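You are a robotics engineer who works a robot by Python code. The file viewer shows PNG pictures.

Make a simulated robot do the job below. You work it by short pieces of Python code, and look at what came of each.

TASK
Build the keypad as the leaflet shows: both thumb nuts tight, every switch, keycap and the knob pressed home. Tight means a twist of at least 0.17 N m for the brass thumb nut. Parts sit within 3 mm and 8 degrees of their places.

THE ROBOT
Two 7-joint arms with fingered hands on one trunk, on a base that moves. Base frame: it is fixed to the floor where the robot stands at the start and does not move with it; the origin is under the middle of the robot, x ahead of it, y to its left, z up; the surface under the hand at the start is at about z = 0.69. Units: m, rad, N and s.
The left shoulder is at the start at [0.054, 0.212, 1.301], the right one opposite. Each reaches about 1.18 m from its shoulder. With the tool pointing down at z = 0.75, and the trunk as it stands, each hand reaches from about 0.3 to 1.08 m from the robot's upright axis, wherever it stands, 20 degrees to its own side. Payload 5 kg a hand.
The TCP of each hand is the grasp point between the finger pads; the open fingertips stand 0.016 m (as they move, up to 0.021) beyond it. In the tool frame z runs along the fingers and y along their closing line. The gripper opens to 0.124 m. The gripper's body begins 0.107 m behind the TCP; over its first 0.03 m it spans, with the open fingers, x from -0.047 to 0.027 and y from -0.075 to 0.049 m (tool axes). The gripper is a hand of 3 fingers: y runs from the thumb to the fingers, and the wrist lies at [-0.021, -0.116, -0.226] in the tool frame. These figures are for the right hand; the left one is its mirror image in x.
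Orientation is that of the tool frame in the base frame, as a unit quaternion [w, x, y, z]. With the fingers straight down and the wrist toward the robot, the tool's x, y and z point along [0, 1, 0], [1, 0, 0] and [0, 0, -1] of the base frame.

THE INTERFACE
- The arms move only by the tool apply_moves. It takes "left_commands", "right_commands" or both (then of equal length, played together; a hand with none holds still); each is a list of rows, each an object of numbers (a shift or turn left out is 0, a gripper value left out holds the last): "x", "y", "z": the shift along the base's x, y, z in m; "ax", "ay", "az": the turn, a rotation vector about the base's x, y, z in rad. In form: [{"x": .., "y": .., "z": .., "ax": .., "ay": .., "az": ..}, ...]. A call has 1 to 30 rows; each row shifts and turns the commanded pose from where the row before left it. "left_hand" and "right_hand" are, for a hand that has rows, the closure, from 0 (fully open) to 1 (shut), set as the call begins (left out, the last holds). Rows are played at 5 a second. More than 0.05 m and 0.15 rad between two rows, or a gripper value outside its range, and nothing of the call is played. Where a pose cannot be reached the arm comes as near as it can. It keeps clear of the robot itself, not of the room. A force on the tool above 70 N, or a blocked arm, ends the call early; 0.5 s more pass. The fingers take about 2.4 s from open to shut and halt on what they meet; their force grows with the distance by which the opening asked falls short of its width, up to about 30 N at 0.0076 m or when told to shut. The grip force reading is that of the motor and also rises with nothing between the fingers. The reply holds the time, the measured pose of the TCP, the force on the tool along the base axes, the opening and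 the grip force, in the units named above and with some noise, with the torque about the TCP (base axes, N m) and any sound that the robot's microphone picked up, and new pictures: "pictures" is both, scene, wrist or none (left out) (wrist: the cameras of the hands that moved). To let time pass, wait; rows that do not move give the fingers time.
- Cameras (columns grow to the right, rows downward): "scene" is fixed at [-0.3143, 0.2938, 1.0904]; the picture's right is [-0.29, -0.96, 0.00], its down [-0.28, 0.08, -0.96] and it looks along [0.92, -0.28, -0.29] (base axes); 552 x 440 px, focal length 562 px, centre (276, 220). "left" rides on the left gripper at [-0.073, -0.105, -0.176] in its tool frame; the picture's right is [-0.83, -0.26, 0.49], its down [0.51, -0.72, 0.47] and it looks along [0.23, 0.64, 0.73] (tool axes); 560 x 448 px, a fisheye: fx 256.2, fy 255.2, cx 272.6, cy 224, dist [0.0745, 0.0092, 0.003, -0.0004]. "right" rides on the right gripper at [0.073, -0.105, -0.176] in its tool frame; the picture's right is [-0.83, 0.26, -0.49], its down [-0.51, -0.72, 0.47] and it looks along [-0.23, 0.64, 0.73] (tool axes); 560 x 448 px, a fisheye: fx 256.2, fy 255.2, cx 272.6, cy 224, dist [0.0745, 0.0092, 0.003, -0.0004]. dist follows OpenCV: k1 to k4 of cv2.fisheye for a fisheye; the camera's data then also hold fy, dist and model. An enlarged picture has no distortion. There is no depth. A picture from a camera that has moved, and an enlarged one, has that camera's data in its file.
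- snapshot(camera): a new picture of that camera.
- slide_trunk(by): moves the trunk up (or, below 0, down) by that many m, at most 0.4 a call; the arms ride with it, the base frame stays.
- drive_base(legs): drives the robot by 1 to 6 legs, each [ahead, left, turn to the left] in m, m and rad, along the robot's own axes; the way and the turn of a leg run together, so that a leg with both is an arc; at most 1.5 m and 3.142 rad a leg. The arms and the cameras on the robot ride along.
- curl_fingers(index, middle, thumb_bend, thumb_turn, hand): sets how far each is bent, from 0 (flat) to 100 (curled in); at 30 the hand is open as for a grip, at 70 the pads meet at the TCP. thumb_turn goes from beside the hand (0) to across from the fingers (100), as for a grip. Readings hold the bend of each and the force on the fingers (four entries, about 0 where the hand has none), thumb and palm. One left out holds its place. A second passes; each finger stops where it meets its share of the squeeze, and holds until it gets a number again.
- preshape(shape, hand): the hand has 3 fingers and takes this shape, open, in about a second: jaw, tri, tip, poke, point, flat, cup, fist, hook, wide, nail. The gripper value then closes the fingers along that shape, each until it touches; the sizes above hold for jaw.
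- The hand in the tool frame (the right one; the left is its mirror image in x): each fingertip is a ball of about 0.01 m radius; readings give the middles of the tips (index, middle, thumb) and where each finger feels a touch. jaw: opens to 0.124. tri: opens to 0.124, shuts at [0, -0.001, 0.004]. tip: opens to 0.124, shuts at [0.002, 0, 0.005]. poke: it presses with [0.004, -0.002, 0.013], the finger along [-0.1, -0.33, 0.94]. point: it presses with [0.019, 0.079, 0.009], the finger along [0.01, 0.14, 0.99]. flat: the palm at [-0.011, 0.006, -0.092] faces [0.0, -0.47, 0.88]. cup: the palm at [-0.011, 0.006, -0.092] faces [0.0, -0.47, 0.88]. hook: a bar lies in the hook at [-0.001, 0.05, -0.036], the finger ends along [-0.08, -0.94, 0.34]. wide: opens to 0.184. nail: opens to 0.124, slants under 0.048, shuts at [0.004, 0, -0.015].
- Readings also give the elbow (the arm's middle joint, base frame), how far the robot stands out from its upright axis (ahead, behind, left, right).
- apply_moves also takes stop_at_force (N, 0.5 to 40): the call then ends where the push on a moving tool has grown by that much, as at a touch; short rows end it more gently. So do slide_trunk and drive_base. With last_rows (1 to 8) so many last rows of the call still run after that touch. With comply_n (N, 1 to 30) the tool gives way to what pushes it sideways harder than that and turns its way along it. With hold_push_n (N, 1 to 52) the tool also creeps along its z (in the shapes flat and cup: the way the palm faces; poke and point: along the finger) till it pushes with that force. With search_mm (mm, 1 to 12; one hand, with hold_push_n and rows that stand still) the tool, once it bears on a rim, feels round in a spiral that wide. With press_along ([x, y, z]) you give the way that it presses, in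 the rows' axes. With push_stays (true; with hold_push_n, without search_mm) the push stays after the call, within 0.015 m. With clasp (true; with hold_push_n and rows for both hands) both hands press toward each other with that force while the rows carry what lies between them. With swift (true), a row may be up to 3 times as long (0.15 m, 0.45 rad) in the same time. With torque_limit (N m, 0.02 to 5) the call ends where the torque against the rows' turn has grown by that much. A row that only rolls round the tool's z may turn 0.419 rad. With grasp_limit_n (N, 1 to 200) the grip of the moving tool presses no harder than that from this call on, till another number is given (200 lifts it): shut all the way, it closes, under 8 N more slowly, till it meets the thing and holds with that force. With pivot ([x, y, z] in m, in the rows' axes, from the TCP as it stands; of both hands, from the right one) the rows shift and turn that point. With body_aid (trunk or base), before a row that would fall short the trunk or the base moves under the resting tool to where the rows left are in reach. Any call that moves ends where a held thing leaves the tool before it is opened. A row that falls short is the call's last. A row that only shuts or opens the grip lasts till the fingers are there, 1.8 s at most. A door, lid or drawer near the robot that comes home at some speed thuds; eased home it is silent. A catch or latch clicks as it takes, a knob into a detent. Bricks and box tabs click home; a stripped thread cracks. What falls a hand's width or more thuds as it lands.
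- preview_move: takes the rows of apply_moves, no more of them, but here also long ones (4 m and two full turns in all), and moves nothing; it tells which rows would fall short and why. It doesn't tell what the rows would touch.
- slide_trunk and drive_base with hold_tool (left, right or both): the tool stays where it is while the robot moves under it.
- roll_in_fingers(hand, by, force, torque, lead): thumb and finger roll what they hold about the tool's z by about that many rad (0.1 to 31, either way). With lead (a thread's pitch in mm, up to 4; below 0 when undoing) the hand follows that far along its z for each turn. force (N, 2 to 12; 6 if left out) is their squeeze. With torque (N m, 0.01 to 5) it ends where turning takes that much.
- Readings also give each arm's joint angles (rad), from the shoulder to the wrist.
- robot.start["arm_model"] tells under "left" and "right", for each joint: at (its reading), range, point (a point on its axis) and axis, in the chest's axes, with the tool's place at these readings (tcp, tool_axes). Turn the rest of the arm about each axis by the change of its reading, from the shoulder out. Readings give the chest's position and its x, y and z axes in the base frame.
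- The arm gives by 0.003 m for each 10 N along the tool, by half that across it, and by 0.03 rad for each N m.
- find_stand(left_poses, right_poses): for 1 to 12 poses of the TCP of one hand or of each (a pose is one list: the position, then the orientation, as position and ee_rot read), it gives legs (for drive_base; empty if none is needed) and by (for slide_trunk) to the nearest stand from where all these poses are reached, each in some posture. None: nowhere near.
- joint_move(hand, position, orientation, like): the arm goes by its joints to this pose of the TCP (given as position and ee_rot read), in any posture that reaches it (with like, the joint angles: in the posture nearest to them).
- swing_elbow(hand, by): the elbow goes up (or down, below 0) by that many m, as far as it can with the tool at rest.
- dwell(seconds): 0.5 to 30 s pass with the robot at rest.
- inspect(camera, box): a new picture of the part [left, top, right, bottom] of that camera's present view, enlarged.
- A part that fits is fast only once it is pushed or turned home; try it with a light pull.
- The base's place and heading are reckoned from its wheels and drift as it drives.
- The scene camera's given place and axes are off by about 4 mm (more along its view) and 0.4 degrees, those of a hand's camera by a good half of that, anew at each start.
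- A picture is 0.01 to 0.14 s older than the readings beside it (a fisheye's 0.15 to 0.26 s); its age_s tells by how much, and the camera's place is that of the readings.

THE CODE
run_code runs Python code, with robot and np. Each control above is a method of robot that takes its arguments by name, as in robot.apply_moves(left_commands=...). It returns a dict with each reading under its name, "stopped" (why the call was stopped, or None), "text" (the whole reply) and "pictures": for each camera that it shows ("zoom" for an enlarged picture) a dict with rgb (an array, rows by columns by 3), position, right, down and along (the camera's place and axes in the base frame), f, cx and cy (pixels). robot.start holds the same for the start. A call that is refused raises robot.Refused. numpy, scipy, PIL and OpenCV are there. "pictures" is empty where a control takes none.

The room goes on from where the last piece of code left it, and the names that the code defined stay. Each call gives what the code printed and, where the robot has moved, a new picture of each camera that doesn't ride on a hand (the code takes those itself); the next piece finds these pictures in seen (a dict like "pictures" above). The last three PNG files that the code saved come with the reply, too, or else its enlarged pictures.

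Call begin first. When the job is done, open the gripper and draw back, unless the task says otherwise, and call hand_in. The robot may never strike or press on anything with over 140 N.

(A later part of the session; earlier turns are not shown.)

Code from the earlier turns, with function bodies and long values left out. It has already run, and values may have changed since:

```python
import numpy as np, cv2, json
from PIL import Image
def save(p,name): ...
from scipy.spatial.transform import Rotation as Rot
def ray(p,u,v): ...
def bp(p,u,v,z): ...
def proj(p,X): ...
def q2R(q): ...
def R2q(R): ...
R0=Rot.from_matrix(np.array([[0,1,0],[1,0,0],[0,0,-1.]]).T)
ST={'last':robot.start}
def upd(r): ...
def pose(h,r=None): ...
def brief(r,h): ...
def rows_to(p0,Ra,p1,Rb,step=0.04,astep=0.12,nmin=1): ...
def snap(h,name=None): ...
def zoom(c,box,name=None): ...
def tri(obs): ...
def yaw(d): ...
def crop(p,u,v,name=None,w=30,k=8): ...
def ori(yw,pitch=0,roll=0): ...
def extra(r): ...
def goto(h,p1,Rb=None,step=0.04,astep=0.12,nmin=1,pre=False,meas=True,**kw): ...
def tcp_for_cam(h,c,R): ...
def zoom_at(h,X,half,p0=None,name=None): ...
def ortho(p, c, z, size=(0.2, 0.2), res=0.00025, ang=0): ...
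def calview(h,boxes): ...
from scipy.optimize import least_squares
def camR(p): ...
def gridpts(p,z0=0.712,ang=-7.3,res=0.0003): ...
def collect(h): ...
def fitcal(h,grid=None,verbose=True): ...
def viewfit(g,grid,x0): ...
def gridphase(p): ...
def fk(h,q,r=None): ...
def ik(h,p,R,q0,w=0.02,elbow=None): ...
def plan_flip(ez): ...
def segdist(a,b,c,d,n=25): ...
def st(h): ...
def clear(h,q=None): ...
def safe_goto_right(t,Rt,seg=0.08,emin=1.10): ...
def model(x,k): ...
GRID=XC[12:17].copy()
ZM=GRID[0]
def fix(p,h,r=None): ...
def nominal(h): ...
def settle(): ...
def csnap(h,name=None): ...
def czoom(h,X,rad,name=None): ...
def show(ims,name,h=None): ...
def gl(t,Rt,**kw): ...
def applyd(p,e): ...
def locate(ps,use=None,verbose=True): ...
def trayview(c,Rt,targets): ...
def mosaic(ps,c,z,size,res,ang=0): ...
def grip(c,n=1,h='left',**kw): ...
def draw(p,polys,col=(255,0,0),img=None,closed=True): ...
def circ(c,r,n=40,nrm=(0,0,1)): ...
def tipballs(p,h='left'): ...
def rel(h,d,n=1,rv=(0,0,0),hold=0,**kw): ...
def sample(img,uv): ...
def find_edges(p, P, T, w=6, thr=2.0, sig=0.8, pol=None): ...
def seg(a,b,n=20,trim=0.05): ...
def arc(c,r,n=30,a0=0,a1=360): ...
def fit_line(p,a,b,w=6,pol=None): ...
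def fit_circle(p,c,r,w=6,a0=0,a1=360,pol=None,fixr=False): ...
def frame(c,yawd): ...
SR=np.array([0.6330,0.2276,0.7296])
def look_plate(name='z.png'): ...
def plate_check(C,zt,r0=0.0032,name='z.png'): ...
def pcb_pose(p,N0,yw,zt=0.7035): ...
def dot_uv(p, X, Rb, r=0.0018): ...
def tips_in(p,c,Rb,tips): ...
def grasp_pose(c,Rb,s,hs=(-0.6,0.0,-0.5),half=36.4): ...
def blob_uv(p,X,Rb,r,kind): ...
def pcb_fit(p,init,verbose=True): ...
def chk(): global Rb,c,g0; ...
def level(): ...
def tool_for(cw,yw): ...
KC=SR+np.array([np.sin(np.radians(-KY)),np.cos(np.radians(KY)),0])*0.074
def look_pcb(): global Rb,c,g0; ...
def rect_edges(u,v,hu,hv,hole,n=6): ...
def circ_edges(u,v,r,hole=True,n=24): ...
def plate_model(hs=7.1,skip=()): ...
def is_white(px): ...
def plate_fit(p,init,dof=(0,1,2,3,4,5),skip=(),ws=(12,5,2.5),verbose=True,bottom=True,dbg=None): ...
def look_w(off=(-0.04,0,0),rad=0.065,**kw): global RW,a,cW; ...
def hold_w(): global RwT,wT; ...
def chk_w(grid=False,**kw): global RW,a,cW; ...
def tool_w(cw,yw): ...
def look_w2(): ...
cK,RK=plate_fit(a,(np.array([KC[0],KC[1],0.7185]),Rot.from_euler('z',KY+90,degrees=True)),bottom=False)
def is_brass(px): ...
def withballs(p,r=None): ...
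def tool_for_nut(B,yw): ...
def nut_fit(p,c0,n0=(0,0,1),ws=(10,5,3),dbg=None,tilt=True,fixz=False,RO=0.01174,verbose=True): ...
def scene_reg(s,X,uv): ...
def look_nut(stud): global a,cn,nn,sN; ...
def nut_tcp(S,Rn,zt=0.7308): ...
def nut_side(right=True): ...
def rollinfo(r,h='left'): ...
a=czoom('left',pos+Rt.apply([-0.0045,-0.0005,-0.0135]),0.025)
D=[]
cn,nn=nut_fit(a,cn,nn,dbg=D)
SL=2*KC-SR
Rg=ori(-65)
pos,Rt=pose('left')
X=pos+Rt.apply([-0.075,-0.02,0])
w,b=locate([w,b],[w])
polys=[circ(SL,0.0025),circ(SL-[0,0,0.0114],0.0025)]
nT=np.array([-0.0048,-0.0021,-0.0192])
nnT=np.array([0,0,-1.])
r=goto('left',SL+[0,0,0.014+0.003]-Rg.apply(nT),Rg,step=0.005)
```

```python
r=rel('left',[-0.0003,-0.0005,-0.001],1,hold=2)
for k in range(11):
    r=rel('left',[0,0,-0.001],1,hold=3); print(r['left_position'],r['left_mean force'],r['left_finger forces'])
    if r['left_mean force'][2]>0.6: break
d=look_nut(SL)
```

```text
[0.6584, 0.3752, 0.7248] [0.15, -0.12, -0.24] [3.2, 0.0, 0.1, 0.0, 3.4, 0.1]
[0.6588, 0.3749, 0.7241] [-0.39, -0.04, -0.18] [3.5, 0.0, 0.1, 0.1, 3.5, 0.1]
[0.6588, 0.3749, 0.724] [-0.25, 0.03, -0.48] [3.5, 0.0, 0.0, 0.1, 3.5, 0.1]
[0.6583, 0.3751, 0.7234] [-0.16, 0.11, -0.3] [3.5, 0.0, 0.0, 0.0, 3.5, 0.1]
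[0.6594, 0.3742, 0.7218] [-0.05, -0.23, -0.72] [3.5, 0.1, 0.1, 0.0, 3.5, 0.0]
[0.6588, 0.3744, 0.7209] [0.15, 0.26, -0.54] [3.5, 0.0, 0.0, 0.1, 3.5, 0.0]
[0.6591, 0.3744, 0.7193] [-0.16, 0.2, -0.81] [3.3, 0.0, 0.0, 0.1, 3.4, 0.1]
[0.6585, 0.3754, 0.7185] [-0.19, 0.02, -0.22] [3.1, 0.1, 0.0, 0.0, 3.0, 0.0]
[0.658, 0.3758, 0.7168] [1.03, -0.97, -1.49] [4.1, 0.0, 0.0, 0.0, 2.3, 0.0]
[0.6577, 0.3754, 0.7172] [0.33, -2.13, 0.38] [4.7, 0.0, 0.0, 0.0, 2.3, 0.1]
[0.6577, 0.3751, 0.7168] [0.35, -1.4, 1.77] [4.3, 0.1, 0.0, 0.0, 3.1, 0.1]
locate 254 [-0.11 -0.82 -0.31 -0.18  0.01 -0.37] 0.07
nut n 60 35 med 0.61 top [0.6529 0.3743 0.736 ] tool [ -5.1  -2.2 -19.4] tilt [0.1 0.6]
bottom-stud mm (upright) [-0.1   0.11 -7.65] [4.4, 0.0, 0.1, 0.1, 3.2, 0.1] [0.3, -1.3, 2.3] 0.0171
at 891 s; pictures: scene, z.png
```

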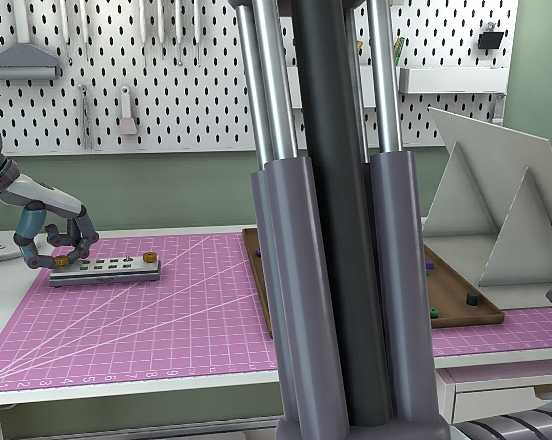

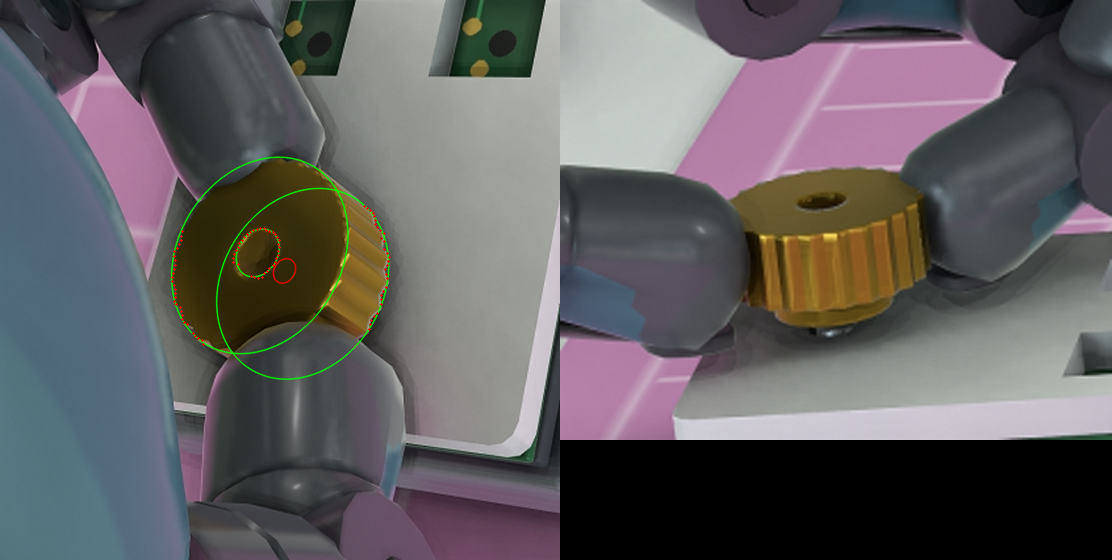

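```python
r=grip(0.76,3); r=rel('left',[-0.0003,-0.0003,-0.0012],1,hold=2); print(r['left_position'],r['left_mean force'])
s0=nut_side(False)
r=upd(robot.roll_in_fingers(hand='left',by=10.0,force=4,torque=0.04,lead=0.1)); rollinfo(r)
s1=nut_side(False); show([s0,s1],'z.png')
```

```text
[0.6586, 0.3749, 0.7143] [0.01, 0.0, -0.13]
nut side: x 161.0..368.0 top 171.4 bottom 325.7
t 934.9 [0.6586, 0.375, 0.7142] F [0.0, -0.15, -0.14] gap 0.0255 stop None ['fingers rolled: 9.966', 'strokes: 19'] []
nut side: x 162.0..369.0 top 183.1 bottom 337.3
at 935 s; pictures: scene, z.png
```

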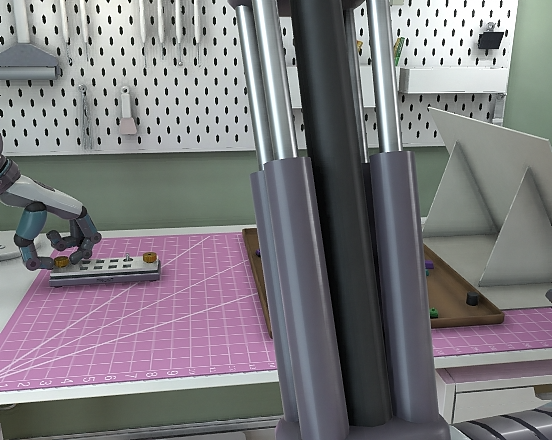

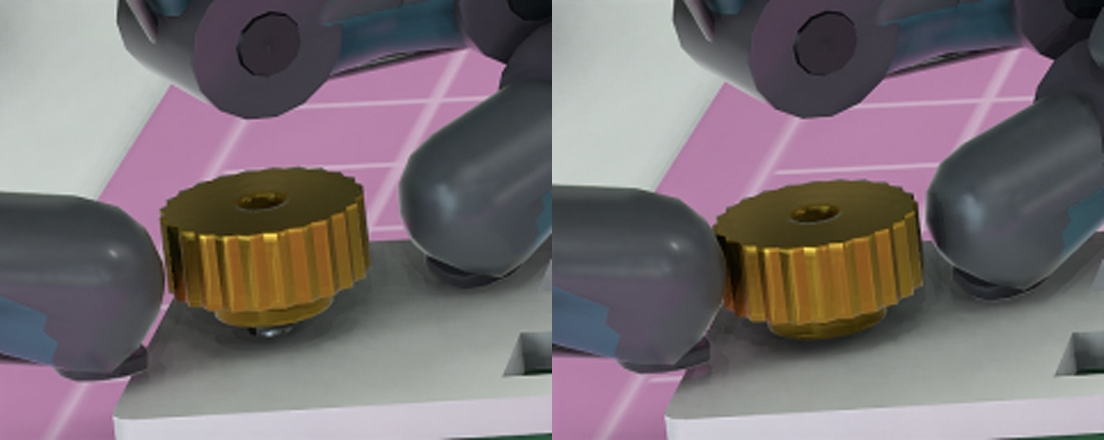

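```python
r=upd(robot.roll_in_fingers(hand='left',by=12.0,force=4,torque=0.04,lead=0.1)); rollinfo(r)
s2=nut_side(False); show([s1,s2],'z.png')
qR=np.array(ST['last']['right_joint angles'])
for t,y,pt in [((0.3,-0.12,0.77),-5,-5),((0.45,0.0,0.78),10,0),((0.6,0.18,0.77),30,0),((0.638,0.262,0.735),35,0),((0.638,0.262,0.735),55,0)]:
    q=ik('right',np.array(t),ori(y,pt),qR); qR=q; P,_=fk('right',q); print(t,y,pt,q.round(2),'elbow',P[3].round(2),'wrist',P[5].round(2),'err',np.linalg.norm(P[-1]-t).round(3),clear('right',q))
print(ST['last']['right_fingertips'])
```

```text
t 967.7 [0.6586, 0.375, 0.7143] F [-0.14, 0.33, 0.35] gap 0.0223 stop the twist at the wrist rose to the torque asked for ['fingers rolled: 8.796', 'strokes: 15', 'stopped: the twist at the wrist rose to the torque asked for'] []
nut side: x 164.0..371.0 top 193.7 bottom 347.2
(0.3, -0.12, 0.77) -5 -5 [-0.41  0.35  0.22  2.51  0.28 -1.2   0.26] elbow [-0.23 -0.19  0.96] wrist [ 0.2  -0.13  1.  ] err 0.002 {'stand': [0.22, 0.21], 'lampR': [0.59, 0.59], 'lampL': [0.63, 0.63]}
(0.45, 0.0, 0.78) 10 0 [ 0.04  0.31 -0.1   2.37  0.2  -1.35  0.13] elbow [-0.06 -0.16  0.86] wrist [ 0.34 -0.04  1.01] err 0.0 {'stand': [0.26, 0.28], 'lampR': [0.56, 0.56], 'lampL': [0.5, 0.5]}
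(0.6, 0.18, 0.77) 30 0 [ 0.47  0.13 -0.38  1.99  0.23 -1.39 -0.07] elbow [ 0.14 -0.07  0.83] wrist [0.51 0.1  1.  ] err 0.0 {'stand': [0.31, 0.44], 'lampR': [0.62, 0.62], 'lampL': [0.38, 0.38]}
(0.638, 0.262, 0.735) 35 0 [ 0.56  0.04 -0.46  1.77  0.2  -1.29 -0.11] elbow [ 0.18 -0.02  0.84] wrist [0.56 0.18 0.96] err 0.0 {'stand': [0.34, 0.52], 'lampR': [0.68, 0.7], 'lampL': [0.39, 0.39]}
(0.638, 0.262, 0.735) 55 0 [ 0.64  0.11 -0.49  1.71  0.5  -1.31 -0.42] elbow [ 0.21 -0.05  0.85] wrist [0.59 0.15 0.96] err 0.0 {'stand': [0.3, 0.5], 'lampR': [0.65, 0.67], 'lampL': [0.38, 0.38]}
[[0.0017, 0.0168, 0.0082], [-0.0123, -0.0046, -0.0563], [0.0466, 0.0489, -0.0379]]
at 968 s; pictures: scene, z.png
```

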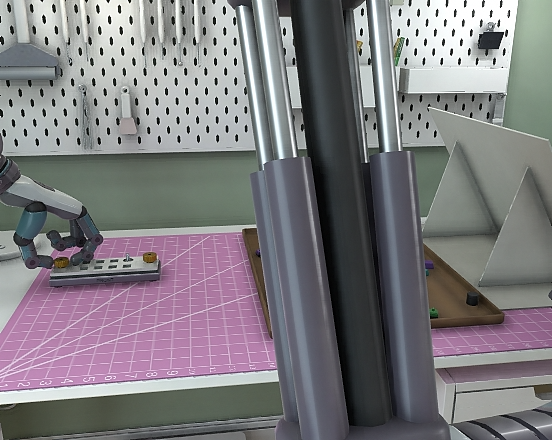

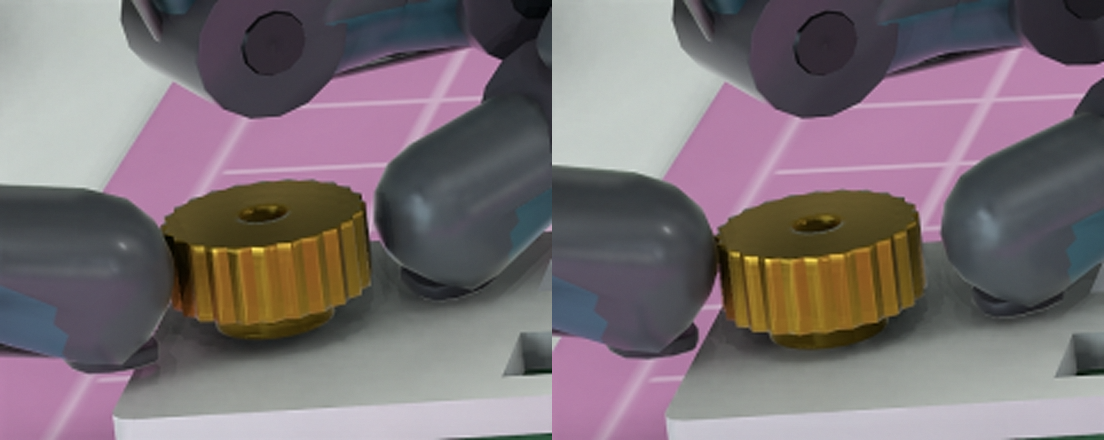

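```python
r=upd(robot.preshape(shape='jaw',hand='right')); r=settle(); print(r['right_fingertips'],r['right_bend'])
r=upd(robot.preshape(shape='poke',hand='right')); r=settle(); r=settle(); print(r['right_fingertips'],r['right_bend'])
for t,y,pt in [((0.19,-0.23,0.75),-15,-25),((0.26,-0.18,0.757),-12,-20),((0.33,-0.11,0.765),-5,-8),((0.45,0.0,0.775),10,0),((0.58,0.15,0.775),35,0)]:
    r=goto('right',t,ori(y,pt),step=0.025,astep=0.08)
    if r['stopped'] or 'out of reach' in r['text'] or clear('right')['stand'][0]<0.13: break
st('right'); print(r['right_fingertips'])
rr=snap('right','a.png')
```

```text
[[0.0078, 0.0722, 0.0034], [-0.0163, 0.0709, 0.0043], [0.047, 0.0522, -0.0432]] [29.0, 30.0, 0.0, 0.0]
[[0.0042, 0.0005, 0.0046], [-0.0132, -0.0037, -0.0561], [0.0079, -0.0034, -0.0496]] [71.0, 93.0, 100.0, 100.0]
right t 980.5 p [0.5832 0.1511 0.7768] rv [ 0.2  0.  35.1] F [0.9, -0.3, 0.5] T [0.0, 0.04, 0.06] gap 0.0002 gf 0.0 stop None
   elbow [0.1548, -0.1684, 0.8568] [0.52, 0.353, -0.476, 2.035, 0.412, -1.335, 0.014] {'stand': [0.23, 0.41], 'lampR': [0.58, 0.59], 'lampL': [0.38, 0.38]}
[[0.0051, 0.0023, 0.0039], [-0.0132, -0.0037, -0.0561], [0.0079, -0.0034, -0.0496]]
at 981 s; pictures: scene, a.png
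```

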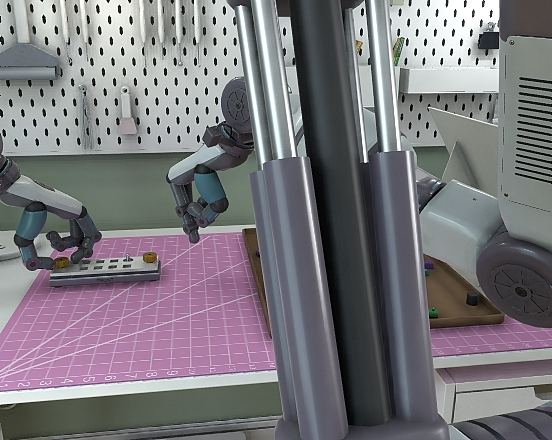

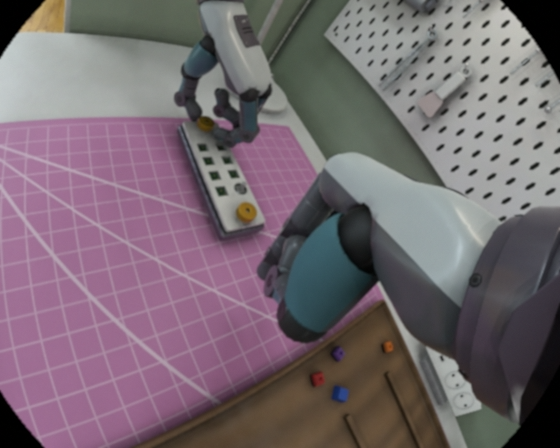

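```python
Rr=ori(35); TIPR=np.array([0.005,0.002,0.004])
r=goto('right',np.array([SR[0],SR[1],0.775])-Rr.apply(TIPR),Rr,step=0.02)
r=goto('right',np.array([SR[0],SR[1],0.749])-Rr.apply(TIPR),Rr,step=0.008); r=settle(); st('right')
s=zoom('scene',[120,220,180,275]); a=czoom('right',SR,0.04); show([s,a],'z.png')
```

```text
right t 983.7 p [0.6344 0.2196 0.7533] rv [ 0.2 -0.1 35.1] F [0.3, -0.4, -0.1] T [-0.02, -0.02, 0.01] gap 0.0002 gf 0.1 stop None
   elbow [0.2023, -0.1054, 0.8551] [0.625, 0.225, -0.555, 1.847, 0.337, -1.286, 0.023] {'stand': [0.26, 0.48], 'lampR': [0.63, 0.65], 'lampL': [0.37, 0.37]}
at 984 s; pictures: scene, z.png
```

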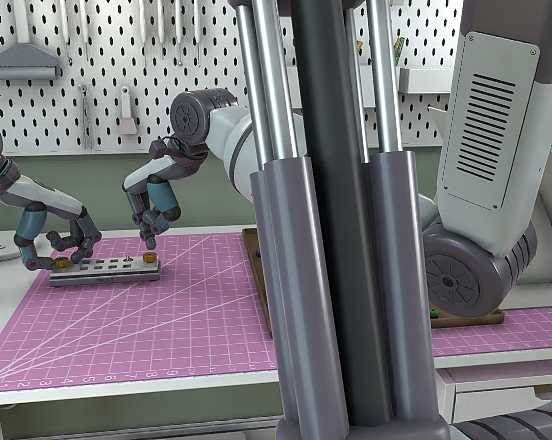

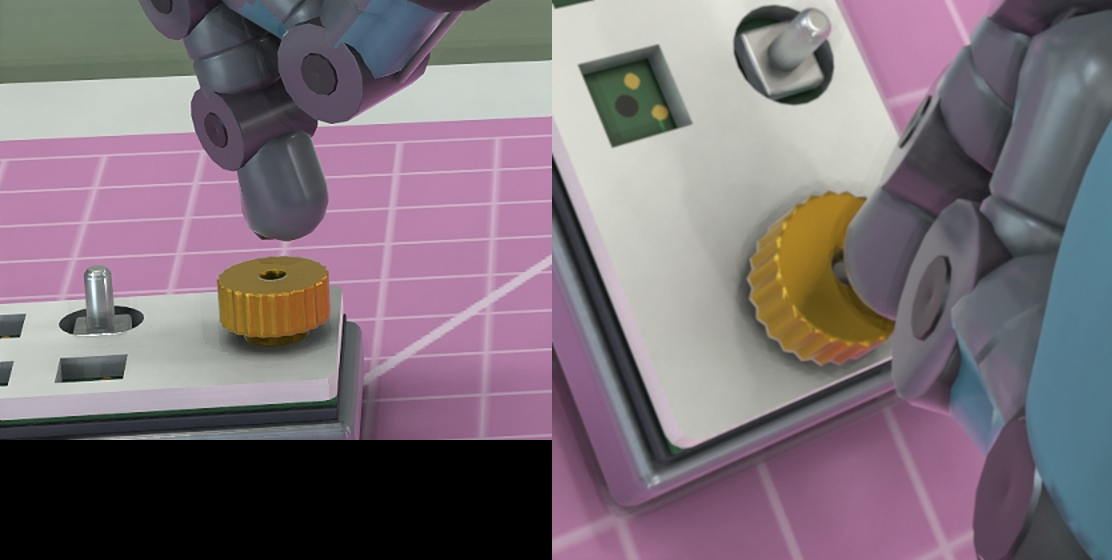

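```python
r=rel('right',[0.0,0.003,-0.004],2,hold=1)
r=upd(robot.apply_moves(right_commands=[{}]*10,hold_push_n=12,press_along=[0,0,-1],push_stays=True)); extra(r); brief(r,'right'); print(r['right_fingertips'],r['right_finger forces'])
s=zoom('scene',[40,225,175,300]); show([s],'z.png')
```

```text
right t 986.8 p [0.6362 0.2245 0.7463] rv [ 0.1 -0.2 35. ] F [1.3, 0.4, 12.5] T [0.1, -0.03, 0.0] gap 0.0002 gf 0.1 stop None
[[0.0035, 0.0007, 0.0035], [-0.0132, -0.0037, -0.0561], [0.0079, -0.0034, -0.0496]] [12.0, 0.0, 0.0, 0.0, 0.1, 0.0]
at 987 s; pictures: scene, z.png
```

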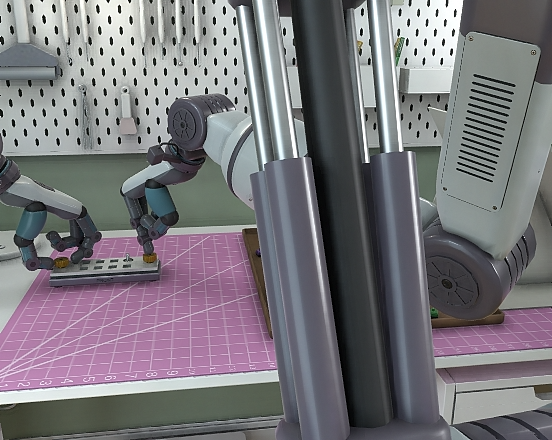

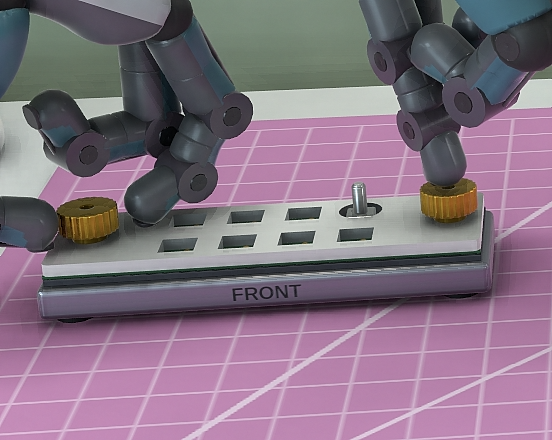

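```python
r=grip(0.78,2,grasp_limit_n=200); print(r['left_position'],r['left_finger forces'],r['right_wrist_force'],r['left_fingertips'])
s2=nut_side(False)
r=upd(robot.roll_in_fingers(hand='left',by=1.5,force=12,torque=0.22)); rollinfo(r); brief(r,'left'); brief(r,'right')
s3=nut_side(False); show([s2,s3],'z.png')
```

```text
[0.6571, 0.3755, 0.7137] [0.0, 0.0, 0.1, 0.0, 0.0, 0.1] [1.5, 0.7, 12.5] [[-0.0038, 0.0239, -0.015], [0.0116, -0.004, -0.0558], [-0.0029, -0.0251, -0.0158]]
nut side: x 164.0..371.0 top 193.8 bottom 347.6
t 998.6 [0.6566, 0.3733, 0.7157] F [-0.14, 0.23, 0.05] gap 0.0259 stop None ['fingers rolled: 1.466', 'strokes: 4'] []
left t 998.6 p [0.6566 0.3733 0.7157] rv [ -0.3  -0.1 -64.8] F [-0.1, -0.6, 0.6] T [-0.01, -0.02, 0.0] gap 0.0259 gf 0.1 stop None
right t 998.6 p [0.6345 0.223  0.7465] rv [ 0.1 -0.1 35.2] F [-5.0, -2.4, 12.5] T [0.07, 0.06, 0.02] gap 0.0002 gf 0.0 stop None
nut side: x 169.0..372.0 top 190.1 bottom 343.4
at 999 s; pictures: scene, z.png
```

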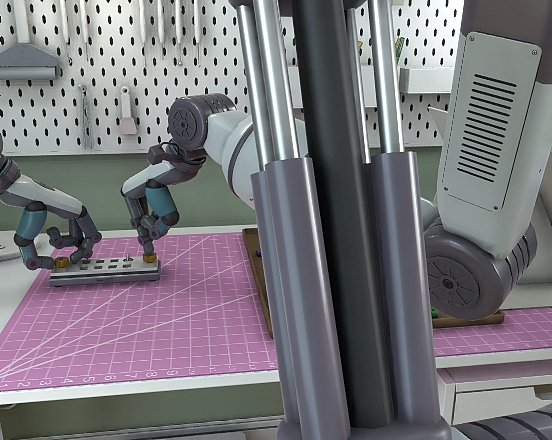

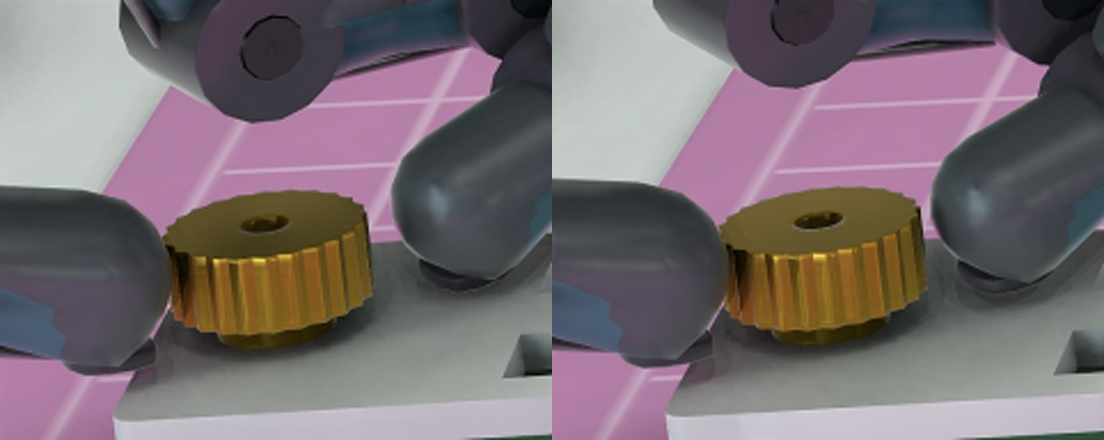

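```python
def meanFT(h,n=4):
    T=[];F=[]
    for i in range(n):
        r=settle(); T.append(r[h+'_ft_torque']); F.append(r[h+'_mean force'])
    return np.mean(F,0),np.mean(T,0)
r=grip(0.76,2)
pos,Rt=pose('left'); a=czoom('left',pos+Rt.apply([-0.0045,-0.0005,-0.0135]),0.03); withballs(a); D=[]
cn,nn=nut_fit(a,np.array([SL[0]+0.001,SL[1]+0.0005,0.7322]),dbg=D,tilt=False,fixz=True)
t=cn-Rg.apply([-0.0042,-0.0012,0]); t[2]=0.7135
r=goto('left',t,Rg); F0,T0=meanFT('left'); print(ST['last']['left_position'],F0,T0)
r=grip(1.0,8,grasp_limit_n=14); print(r['left_finger forces'],r.get('left_touch'),r['left_fingertips'],r['left_mean force'],r['left_ft_torque'],r['left_grasp_force'])
s3=nut_side(False); show([D[0],s3],'z.png')
```

```text
nut n 83 36 med 0.61 top [0.6544 0.3766 0.7322] tool [ -2.9  -2.7 -18.6] tilt [ 0. -0.]
[0.6601, 0.3774, 0.7146] [ 0.24   -0.4925  1.3225] [-0.04    0.0025  0.01  ]
[12.8, 0.0, 0.0, 0.1, 7.1, 0.1] [[-0.0049, 0.0111, -0.0144], None, [-0.0037, -0.0114, -0.0183]] [[-0.0056, 0.0154, -0.0146], [0.0118, -0.0037, -0.0701], [-0.0033, -0.0165, -0.0165]] [0.51, -2.9, 1.17] [0.1, 0.0, 0.01] 14.1
nut side: x 197.0..372.0 top 194.5 bottom 347.7
at 1007 s; pictures: scene, z.png
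```

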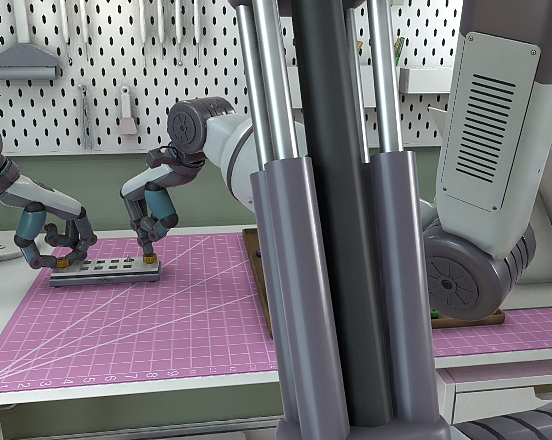

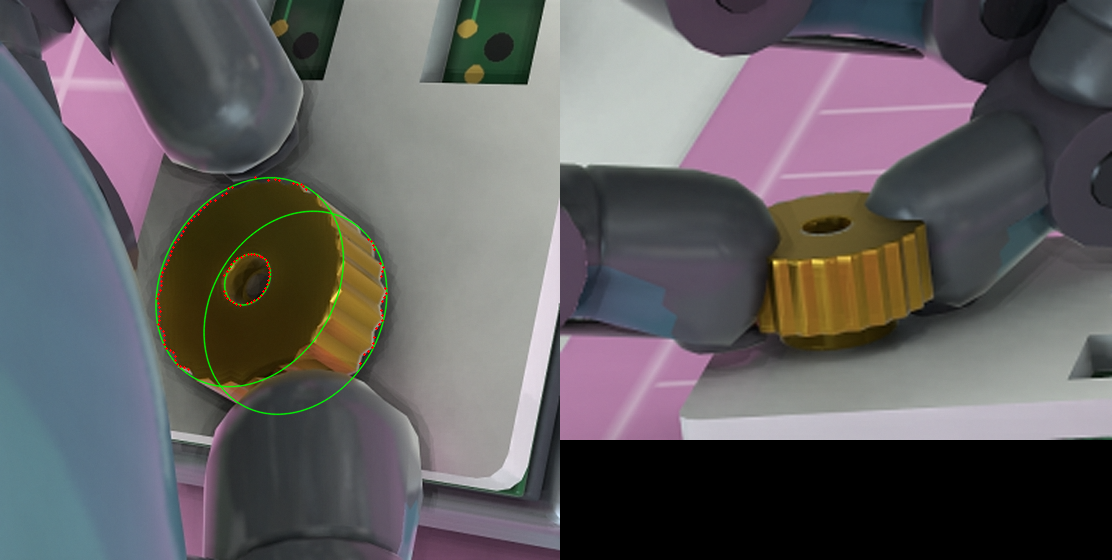

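```python
def nut_axis(h='left'):
    r=ST['last']; pos,Rt=pose(h); T=np.array(r[h+'_fingertips']); m=(T[0]+T[2])/2; return Rt.apply(m)
def tz(h='left',n=3):
    F,T=meanFT(h,n); o=nut_axis(h); return F,T[2]-np.cross(o,F)[2]
r=rel('left',[0,-0.001,0],1,hold=1); print(tz())
ims=[]
for k in range(6):
    r=rel('left',[0,0,0],1,rv=[0,0,-np.radians(5)],hold=1,pivot=list(nut_axis()))
    F,T=tz(); r=ST['last']; print(k,np.degrees((pose('left')[1]*R0.inv()).as_rotvec()).round(1),F.round(1),'Tz %.3f'%T,r['left_finger forces'],r.get('left_touch'),r['right_wrist_force'])
    ims.append(zoom('scene',[52,252,74,272])['rgb'][::2,::2])
    if abs(T)>0.21: break
show(ims,'z.png')
```

```text
(array([-0.6167, -1.7833,  1.7067]), np.float64(0.04915905450078657))
0 [  0.2   0.3 -70.2] [-0.2 -1.8  1.8] Tz 0.033 [12.9, 0.1, 0.0, 0.0, 10.6, 0.1] [[-0.0063, 0.011, -0.0137], None, [-0.0034, -0.0106, -0.0165]] [2.8, -0.1, 12.7]
1 [  0.3   0.3 -75.3] [-1.1 -2.   1.8] Tz 0.018 [8.9, 0.0, 0.1, 0.0, 7.4, 0.0] [[-0.0057, 0.0102, -0.0139], None, [-0.0024, -0.0118, -0.0168]] [2.9, -1.5, 22.6]
2 [  0.1   0.1 -80.1] [-1.2 -1.7  1.7] Tz 0.015 [13.3, 0.1, 0.0, 0.0, 11.1, 0.0] [[-0.0058, 0.0098, -0.0134], None, [-0.0034, -0.0116, -0.0173]] [1.3, 1.1, 4.7]
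3 [  0.3  -0.1 -85.1] [-1.  -1.4  1.5] Tz 0.013 [9.9, 0.1, 0.0, 0.0, 9.2, 0.1] [[-0.0066, 0.0116, -0.0139], None, [-0.0031, -0.0115, -0.0169]] [5.5, 0.8, 20.0]
4 [  0.3  -0.1 -90. ] [-1.1 -0.7  1. ] Tz 0.022 [11.4, 0.0, 0.1, 0.0, 9.6, 0.1] [[-0.0061, 0.0104, -0.0139], None, [-0.0028, -0.0119, -0.0172]] [2.8, 0.3, 7.8]
5 [  0.1   0.3 -95.2] [-0.7 -1.1  0.8] Tz -0.009 [12.7, 0.0, 0.0, 0.0, 12.1, 0.0] [[-0.0063, 0.0099, -0.0139], None, [-0.0027, -0.0119, -0.017]] [3.0, -0.3, 13.2]
at 1025 s; pictures: scene, z.png
```

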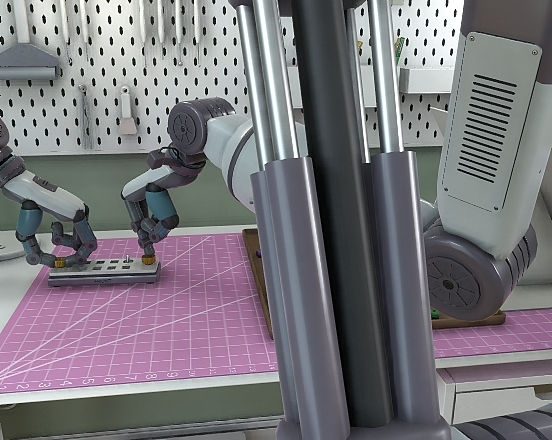

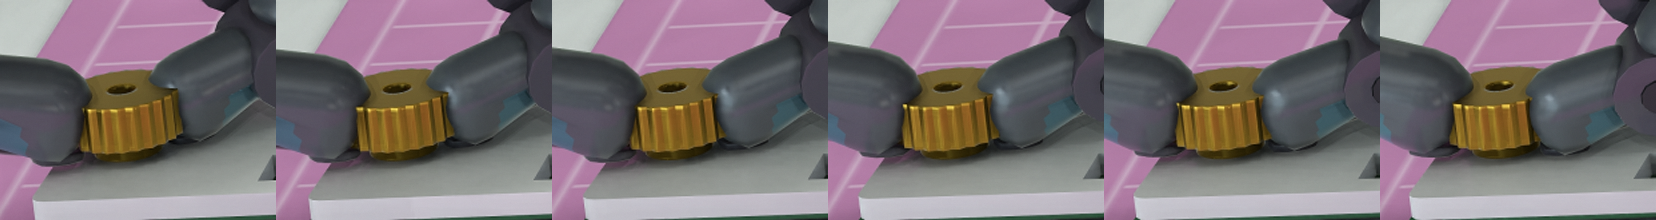

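```python
show([np.vstack([i[70:175] for i in ims])],'a.png')
r=grip(0.76,5); print(r['left_fingertips'],r['left_finger forces'])
r=rel('right',[0,0,0.0005],1,hold=3); brief(r,'right')
for i in range(3): r=settle(); print(r['right_mean force'],r['right_wrist_force'])
s=zoom('scene',[40,225,175,300]); show([s],'z.png')
```

```text
[[-0.004, 0.0241, -0.0144], [0.012, -0.0053, -0.0569], [-0.0027, -0.0261, -0.0158]] [0.0, 0.0, 0.0, 0.0, 0.1, 0.0]
right t 1029.3 p [0.6359 0.2233 0.7417] rv [-0.1 -0.4 35. ] F [2.2, 0.1, 4.3] T [-0.08, 0.26, 0.03] gap 0.0002 gf 0.1 stop None
[2.8, -0.12, 9.87] [3.5, -1.8, 14.6]
[2.72, -0.12, 10.35] [1.7, 1.2, 4.0]
[2.91, -0.02, 10.55] [2.4, -1.0, 12.3]
at 1033 s; pictures: scene, a.png, z.png
```

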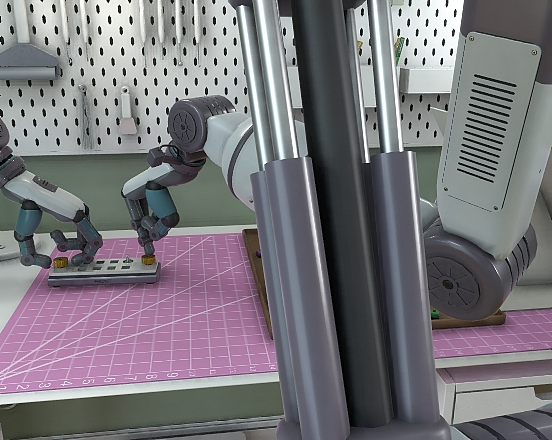

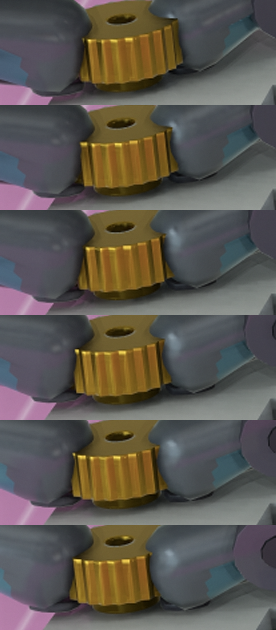

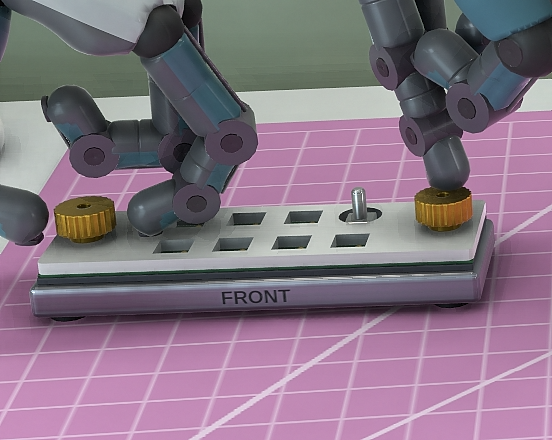

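```python
r=rel('right',[0,0,0.02],3,hold=1); brief(r,'right')
r=rel('left',[0,0,0.03],4); r=goto('left',pose('left')[0]+[0.0,0,0.01],ori(-65),step=0.02,astep=0.08); r=settle()
def look_kp(init=None,name='a.png',skip=()):
    global cK,RK,SR,SL,KC,w,b
    r=settle(); pos,Rt=pose('left'); X=pos+Rt.apply([-0.095,-0.02,0]); X[2]=0.693
    w=czoom('left',X,0.075); b=czoom('left',cK,0.09); w,b=locate([w,b],[w])
    ini=init or (cK,RK); c_,R_=plate_fit(b,ini,dof=(0,1,5),bottom=False,ws=(20,12,5,2.5),skip=skip); c_,R_=plate_fit(b,(c_,R_),dof=(0,1,5),bottom=False,skip=skip)
    polys=[[c_+R_.apply([u/1e3+a_*0.0071,v/1e3+b_*0.0071,0]) for a_,b_ in[(1,1),(1,-1),(-1,-1),(-1,1)]] for u in(36,12,-12,-36) for v in(-14,14)]
    show([draw(b,polys)],name); return c_,R_
ini=(cK+[-0.005,0.002,0],Rot.from_euler('z',-4,degrees=True)*RK)
c_,R_=look_kp(ini)
```

```text
right t 1036.4 p [0.6334 0.2224 0.7576] rv [-0.2 -0.1 34.8] F [0.0, -0.1, 0.8] T [0.03, 0.02, 0.01] gap 0.0002 gf 0.0 stop None
locate 331 [ 4.16 -2.39  0.16 -0.7  -1.14 -0.71] 0.08
plate n 131 med 0.08 c [0.6452 0.3019 0.7182] ypr [77.9   0.07 -0.08]
plate n 131 med 0.08 c [0.6452 0.3019 0.7182] ypr [77.9   0.07 -0.08]
at 1042 s; pictures: scene, a.png
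```

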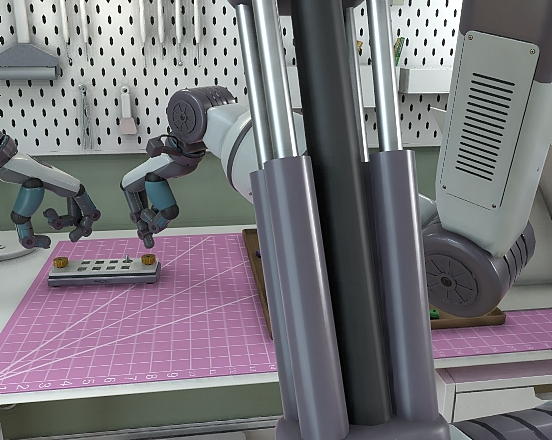

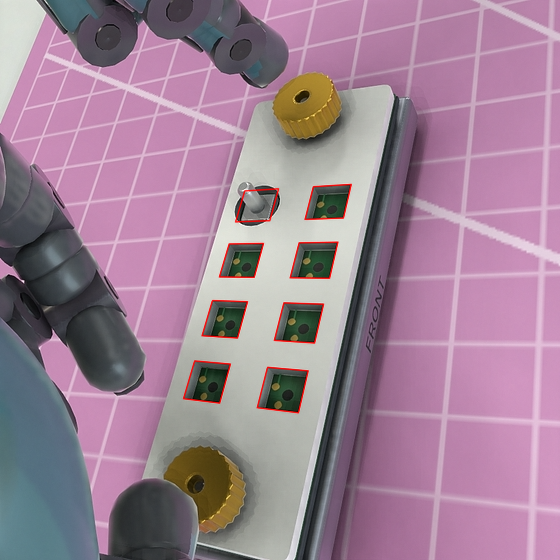

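```python
print(ST['last']['robot x, y, heading'],ST['last']['chest position'],ST['last']['chest axes'])
S0=robot.start['pictures']['scene']['rgb'].astype(np.float32); S1=snap('scene')['rgb'].astype(np.float32)
def shift(a,b,box):
    x0,y0,x1,y1=box; A=cv2.cvtColor(a[y0:y1,x0:x1],cv2.COLOR_RGB2GRAY); B=cv2.cvtColor(b[y0:y1,x0:x1],cv2.COLOR_RGB2GRAY)
    W=np.eye(2,3,dtype=np.float32); cc,W=cv2.findTransformECC(A,B,W,cv2.MOTION_TRANSLATION); return round(cc,3),W[:,2].round(2)
for bx in [(0,300,60,400),(170,290,250,385),(0,0,100,90),(460,320,550,365)]:
    try: print(bx,shift(S0,S1,bx))
    except Exception as e: print(bx,'fail')
show([S0.astype(np.uint8),S1.astype(np.uint8)],'a.png')
pos,Rt=pose('left'); l=csnap('left')
for X in [pos+Rt.apply([-0.095,-0.02,0]),[0.5,0.3,0],[0.55,0.15,0]]:
    X=np.array(X,float); X[2]=0.693; w=czoom('left',X,0.075); locate([w])
show([w,l],'z.png')
```

```text
[0.0021, 0.1938, -0.003] [0.0355, 0.194, 1.3095] [[0.9337, -0.0004, -0.3581], [0.0005, 1.0, 0.0], [0.3581, -0.0002, 0.9337]]
(0, 300, 60, 400) (0.914, array([-1.89,  2.57], dtype=float32))
(170, 290, 250, 385) (0.574, array([-0.34,  2.34], dtype=float32))
(0, 0, 100, 90) fail
(460, 320, 550, 365) (0.925, array([0.98, 0.77], dtype=float32))
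locate 331 [ 4.16 -2.39  0.16 -0.7  -1.14 -0.72] 0.08
locate 521 [ 4.14 -2.26  0.15 -1.13 -1.74 -1.01] 0.07
locate 387 [ 3.84 -2.29  0.22 -1.12 -1.74 -0.71] 0.13
at 1042 s; pictures: a.png, z.png
```

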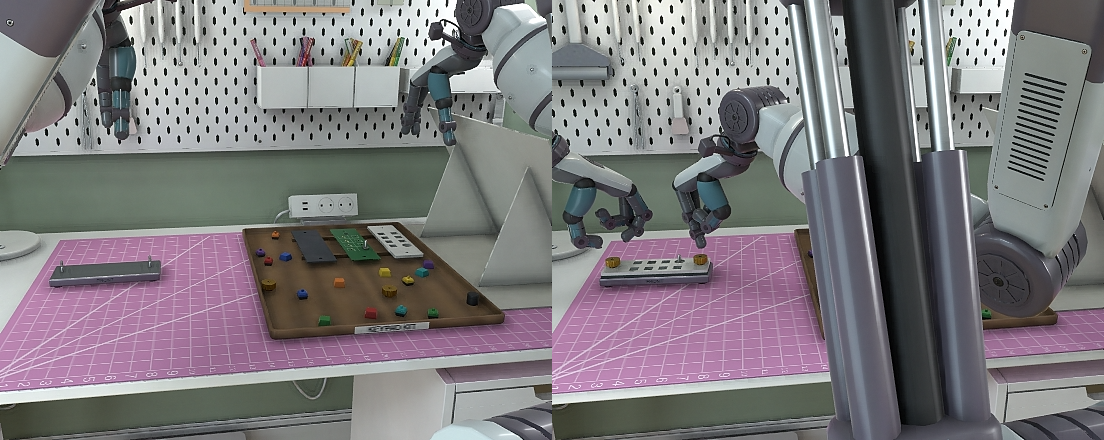

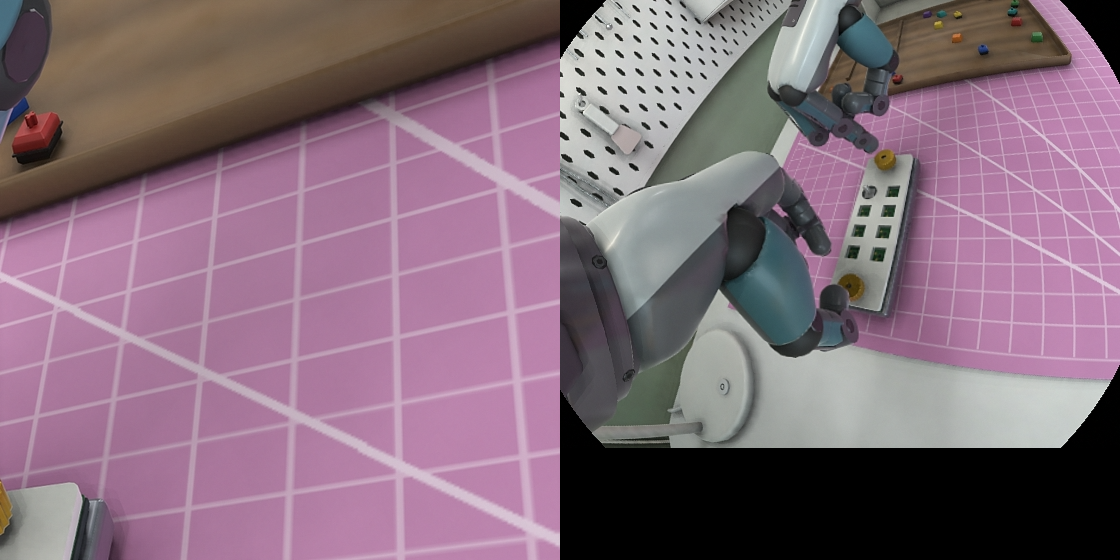

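```python
for nm,bx in [('peg',(140,40,160,140)),('peg2',(180,10,228,75)),('pegedge',(140,140,160,165)),('tableedge',(0,385,250,415)),('drawer',(445,372,500,405)),('tray',(470,312,510,330)),('mat',(0,300,60,380)),('under',(0,410,250,438)),('backedge',(170,222,235,245))]:
    try: print(nm,shift(S0,S1,bx))
    except Exception as e: print(nm,'fail')
A=cv2.cvtColor(S0,cv2.COLOR_RGB2GRAY); B=cv2.cvtColor(S1,cv2.COLOR_RGB2GRAY)
Image.fromarray(np.dstack([A,B,B]).clip(0,255).astype(np.uint8)).resize((1104,880),Image.BICUBIC).save('a.png')
```

```text
peg (0.975, array([-0.02, -0.1 ], dtype=float32))
peg2 (0.998, array([0.01, 0.01], dtype=float32))
pegedge fail
tableedge (0.972, array([-0.86,  0.46], dtype=float32))
drawer (0.997, array([-0.02, -0.03], dtype=float32))
tray (0.979, array([0.94, 0.62], dtype=float32))
mat (0.735, array([-2.12,  2.58], dtype=float32))
under (0.997, array([0.05, 0.  ], dtype=float32))
backedge (0.968, array([-0.08,  0.15], dtype=float32))
at 1042 s; pictures: a.png
```

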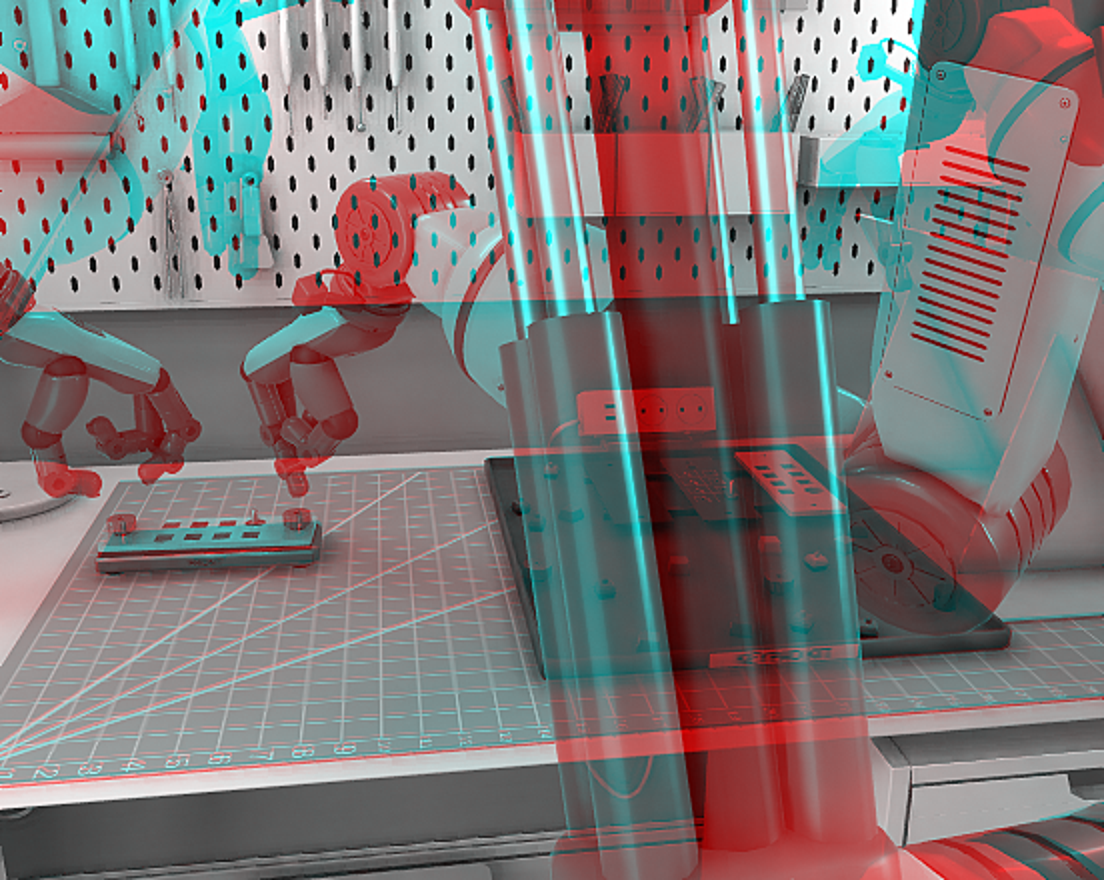

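```python
print(GRID)
def regrid(ps,e0=np.array([-0.0002,-0.0009,0.0003,-0.0004,-0.0001,0.0])):
    global GRID
    ps=[applyd(p,e0) for p in ps]; P=np.vstack([gridpts(p,ZM,-9.0) for p in ps]); o=ps[0]['position']; d=P[:,:3]-o; ax=P[:,3]
    X=(o+d*((ZM-o[2])/d[:,2])[:,None])[:,:2]-[0.5,0.25]
    s=lambda g:np.where(ax==0,X[:,0]*np.cos(g[0])+X[:,1]*np.sin(g[0])-g[1],-X[:,0]*np.sin(g[0])+X[:,1]*np.cos(g[0])-g[2])
    g0=np.array(GRID[1:4],float); idx=np.round(s(g0)/GRID[4])
    g=least_squares(lambda g:(s(g)-idx*GRID[4])*1000,g0,loss='soft_l1',f_scale=0.3,x_scale=0.001).x
    print('mat change: deg',np.degrees(g[0]-g0[0]).round(2),'mm',((g-g0)[1:]*1000).round(2),np.median(np.abs(s(g)-idx*GRID[4]))*1000)
    GRID=np.array(GRID,float); GRID[1:4]=g
pos,Rt=pose('left'); ps=[czoom('left',X,0.075) for X in [[0.56,0.37,0.693],[0.5,0.3,0.693],[0.55,0.2,0.693]]]
regrid(ps); locate(ps[:1])
cK,RK=look_kp((c_+[-0.004,0.002,0],R_))
SL=cK+RK.apply([0.0735,0,0.0114]); SR=cK+RK.apply([-0.0745,0,0.0114]); print(SL,SR)
```

```text
[ 0.6931 -0.1567  0.0033  0.006   0.0253]
mat change: deg 0.13 mm [-4.65  0.72] 0.09670687583150801
locate 331 [-0.29 -0.98  0.01 -0.4  -0.05  0.4 ] 0.06
locate 344 [-0.35 -0.93  0.21 -0.38 -0.04  0.4 ] 0.08
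plate n 133 med 0.12 c [0.6405 0.3036 0.7182] ypr [77.96  0.07 -0.08]
plate n 133 med 0.12 c [0.6405 0.3036 0.7182] ypr [77.96  0.07 -0.08]
[0.6558 0.3755 0.7295] [0.625  0.2308 0.7297]
at 1042 s; pictures: scene, a.png
```

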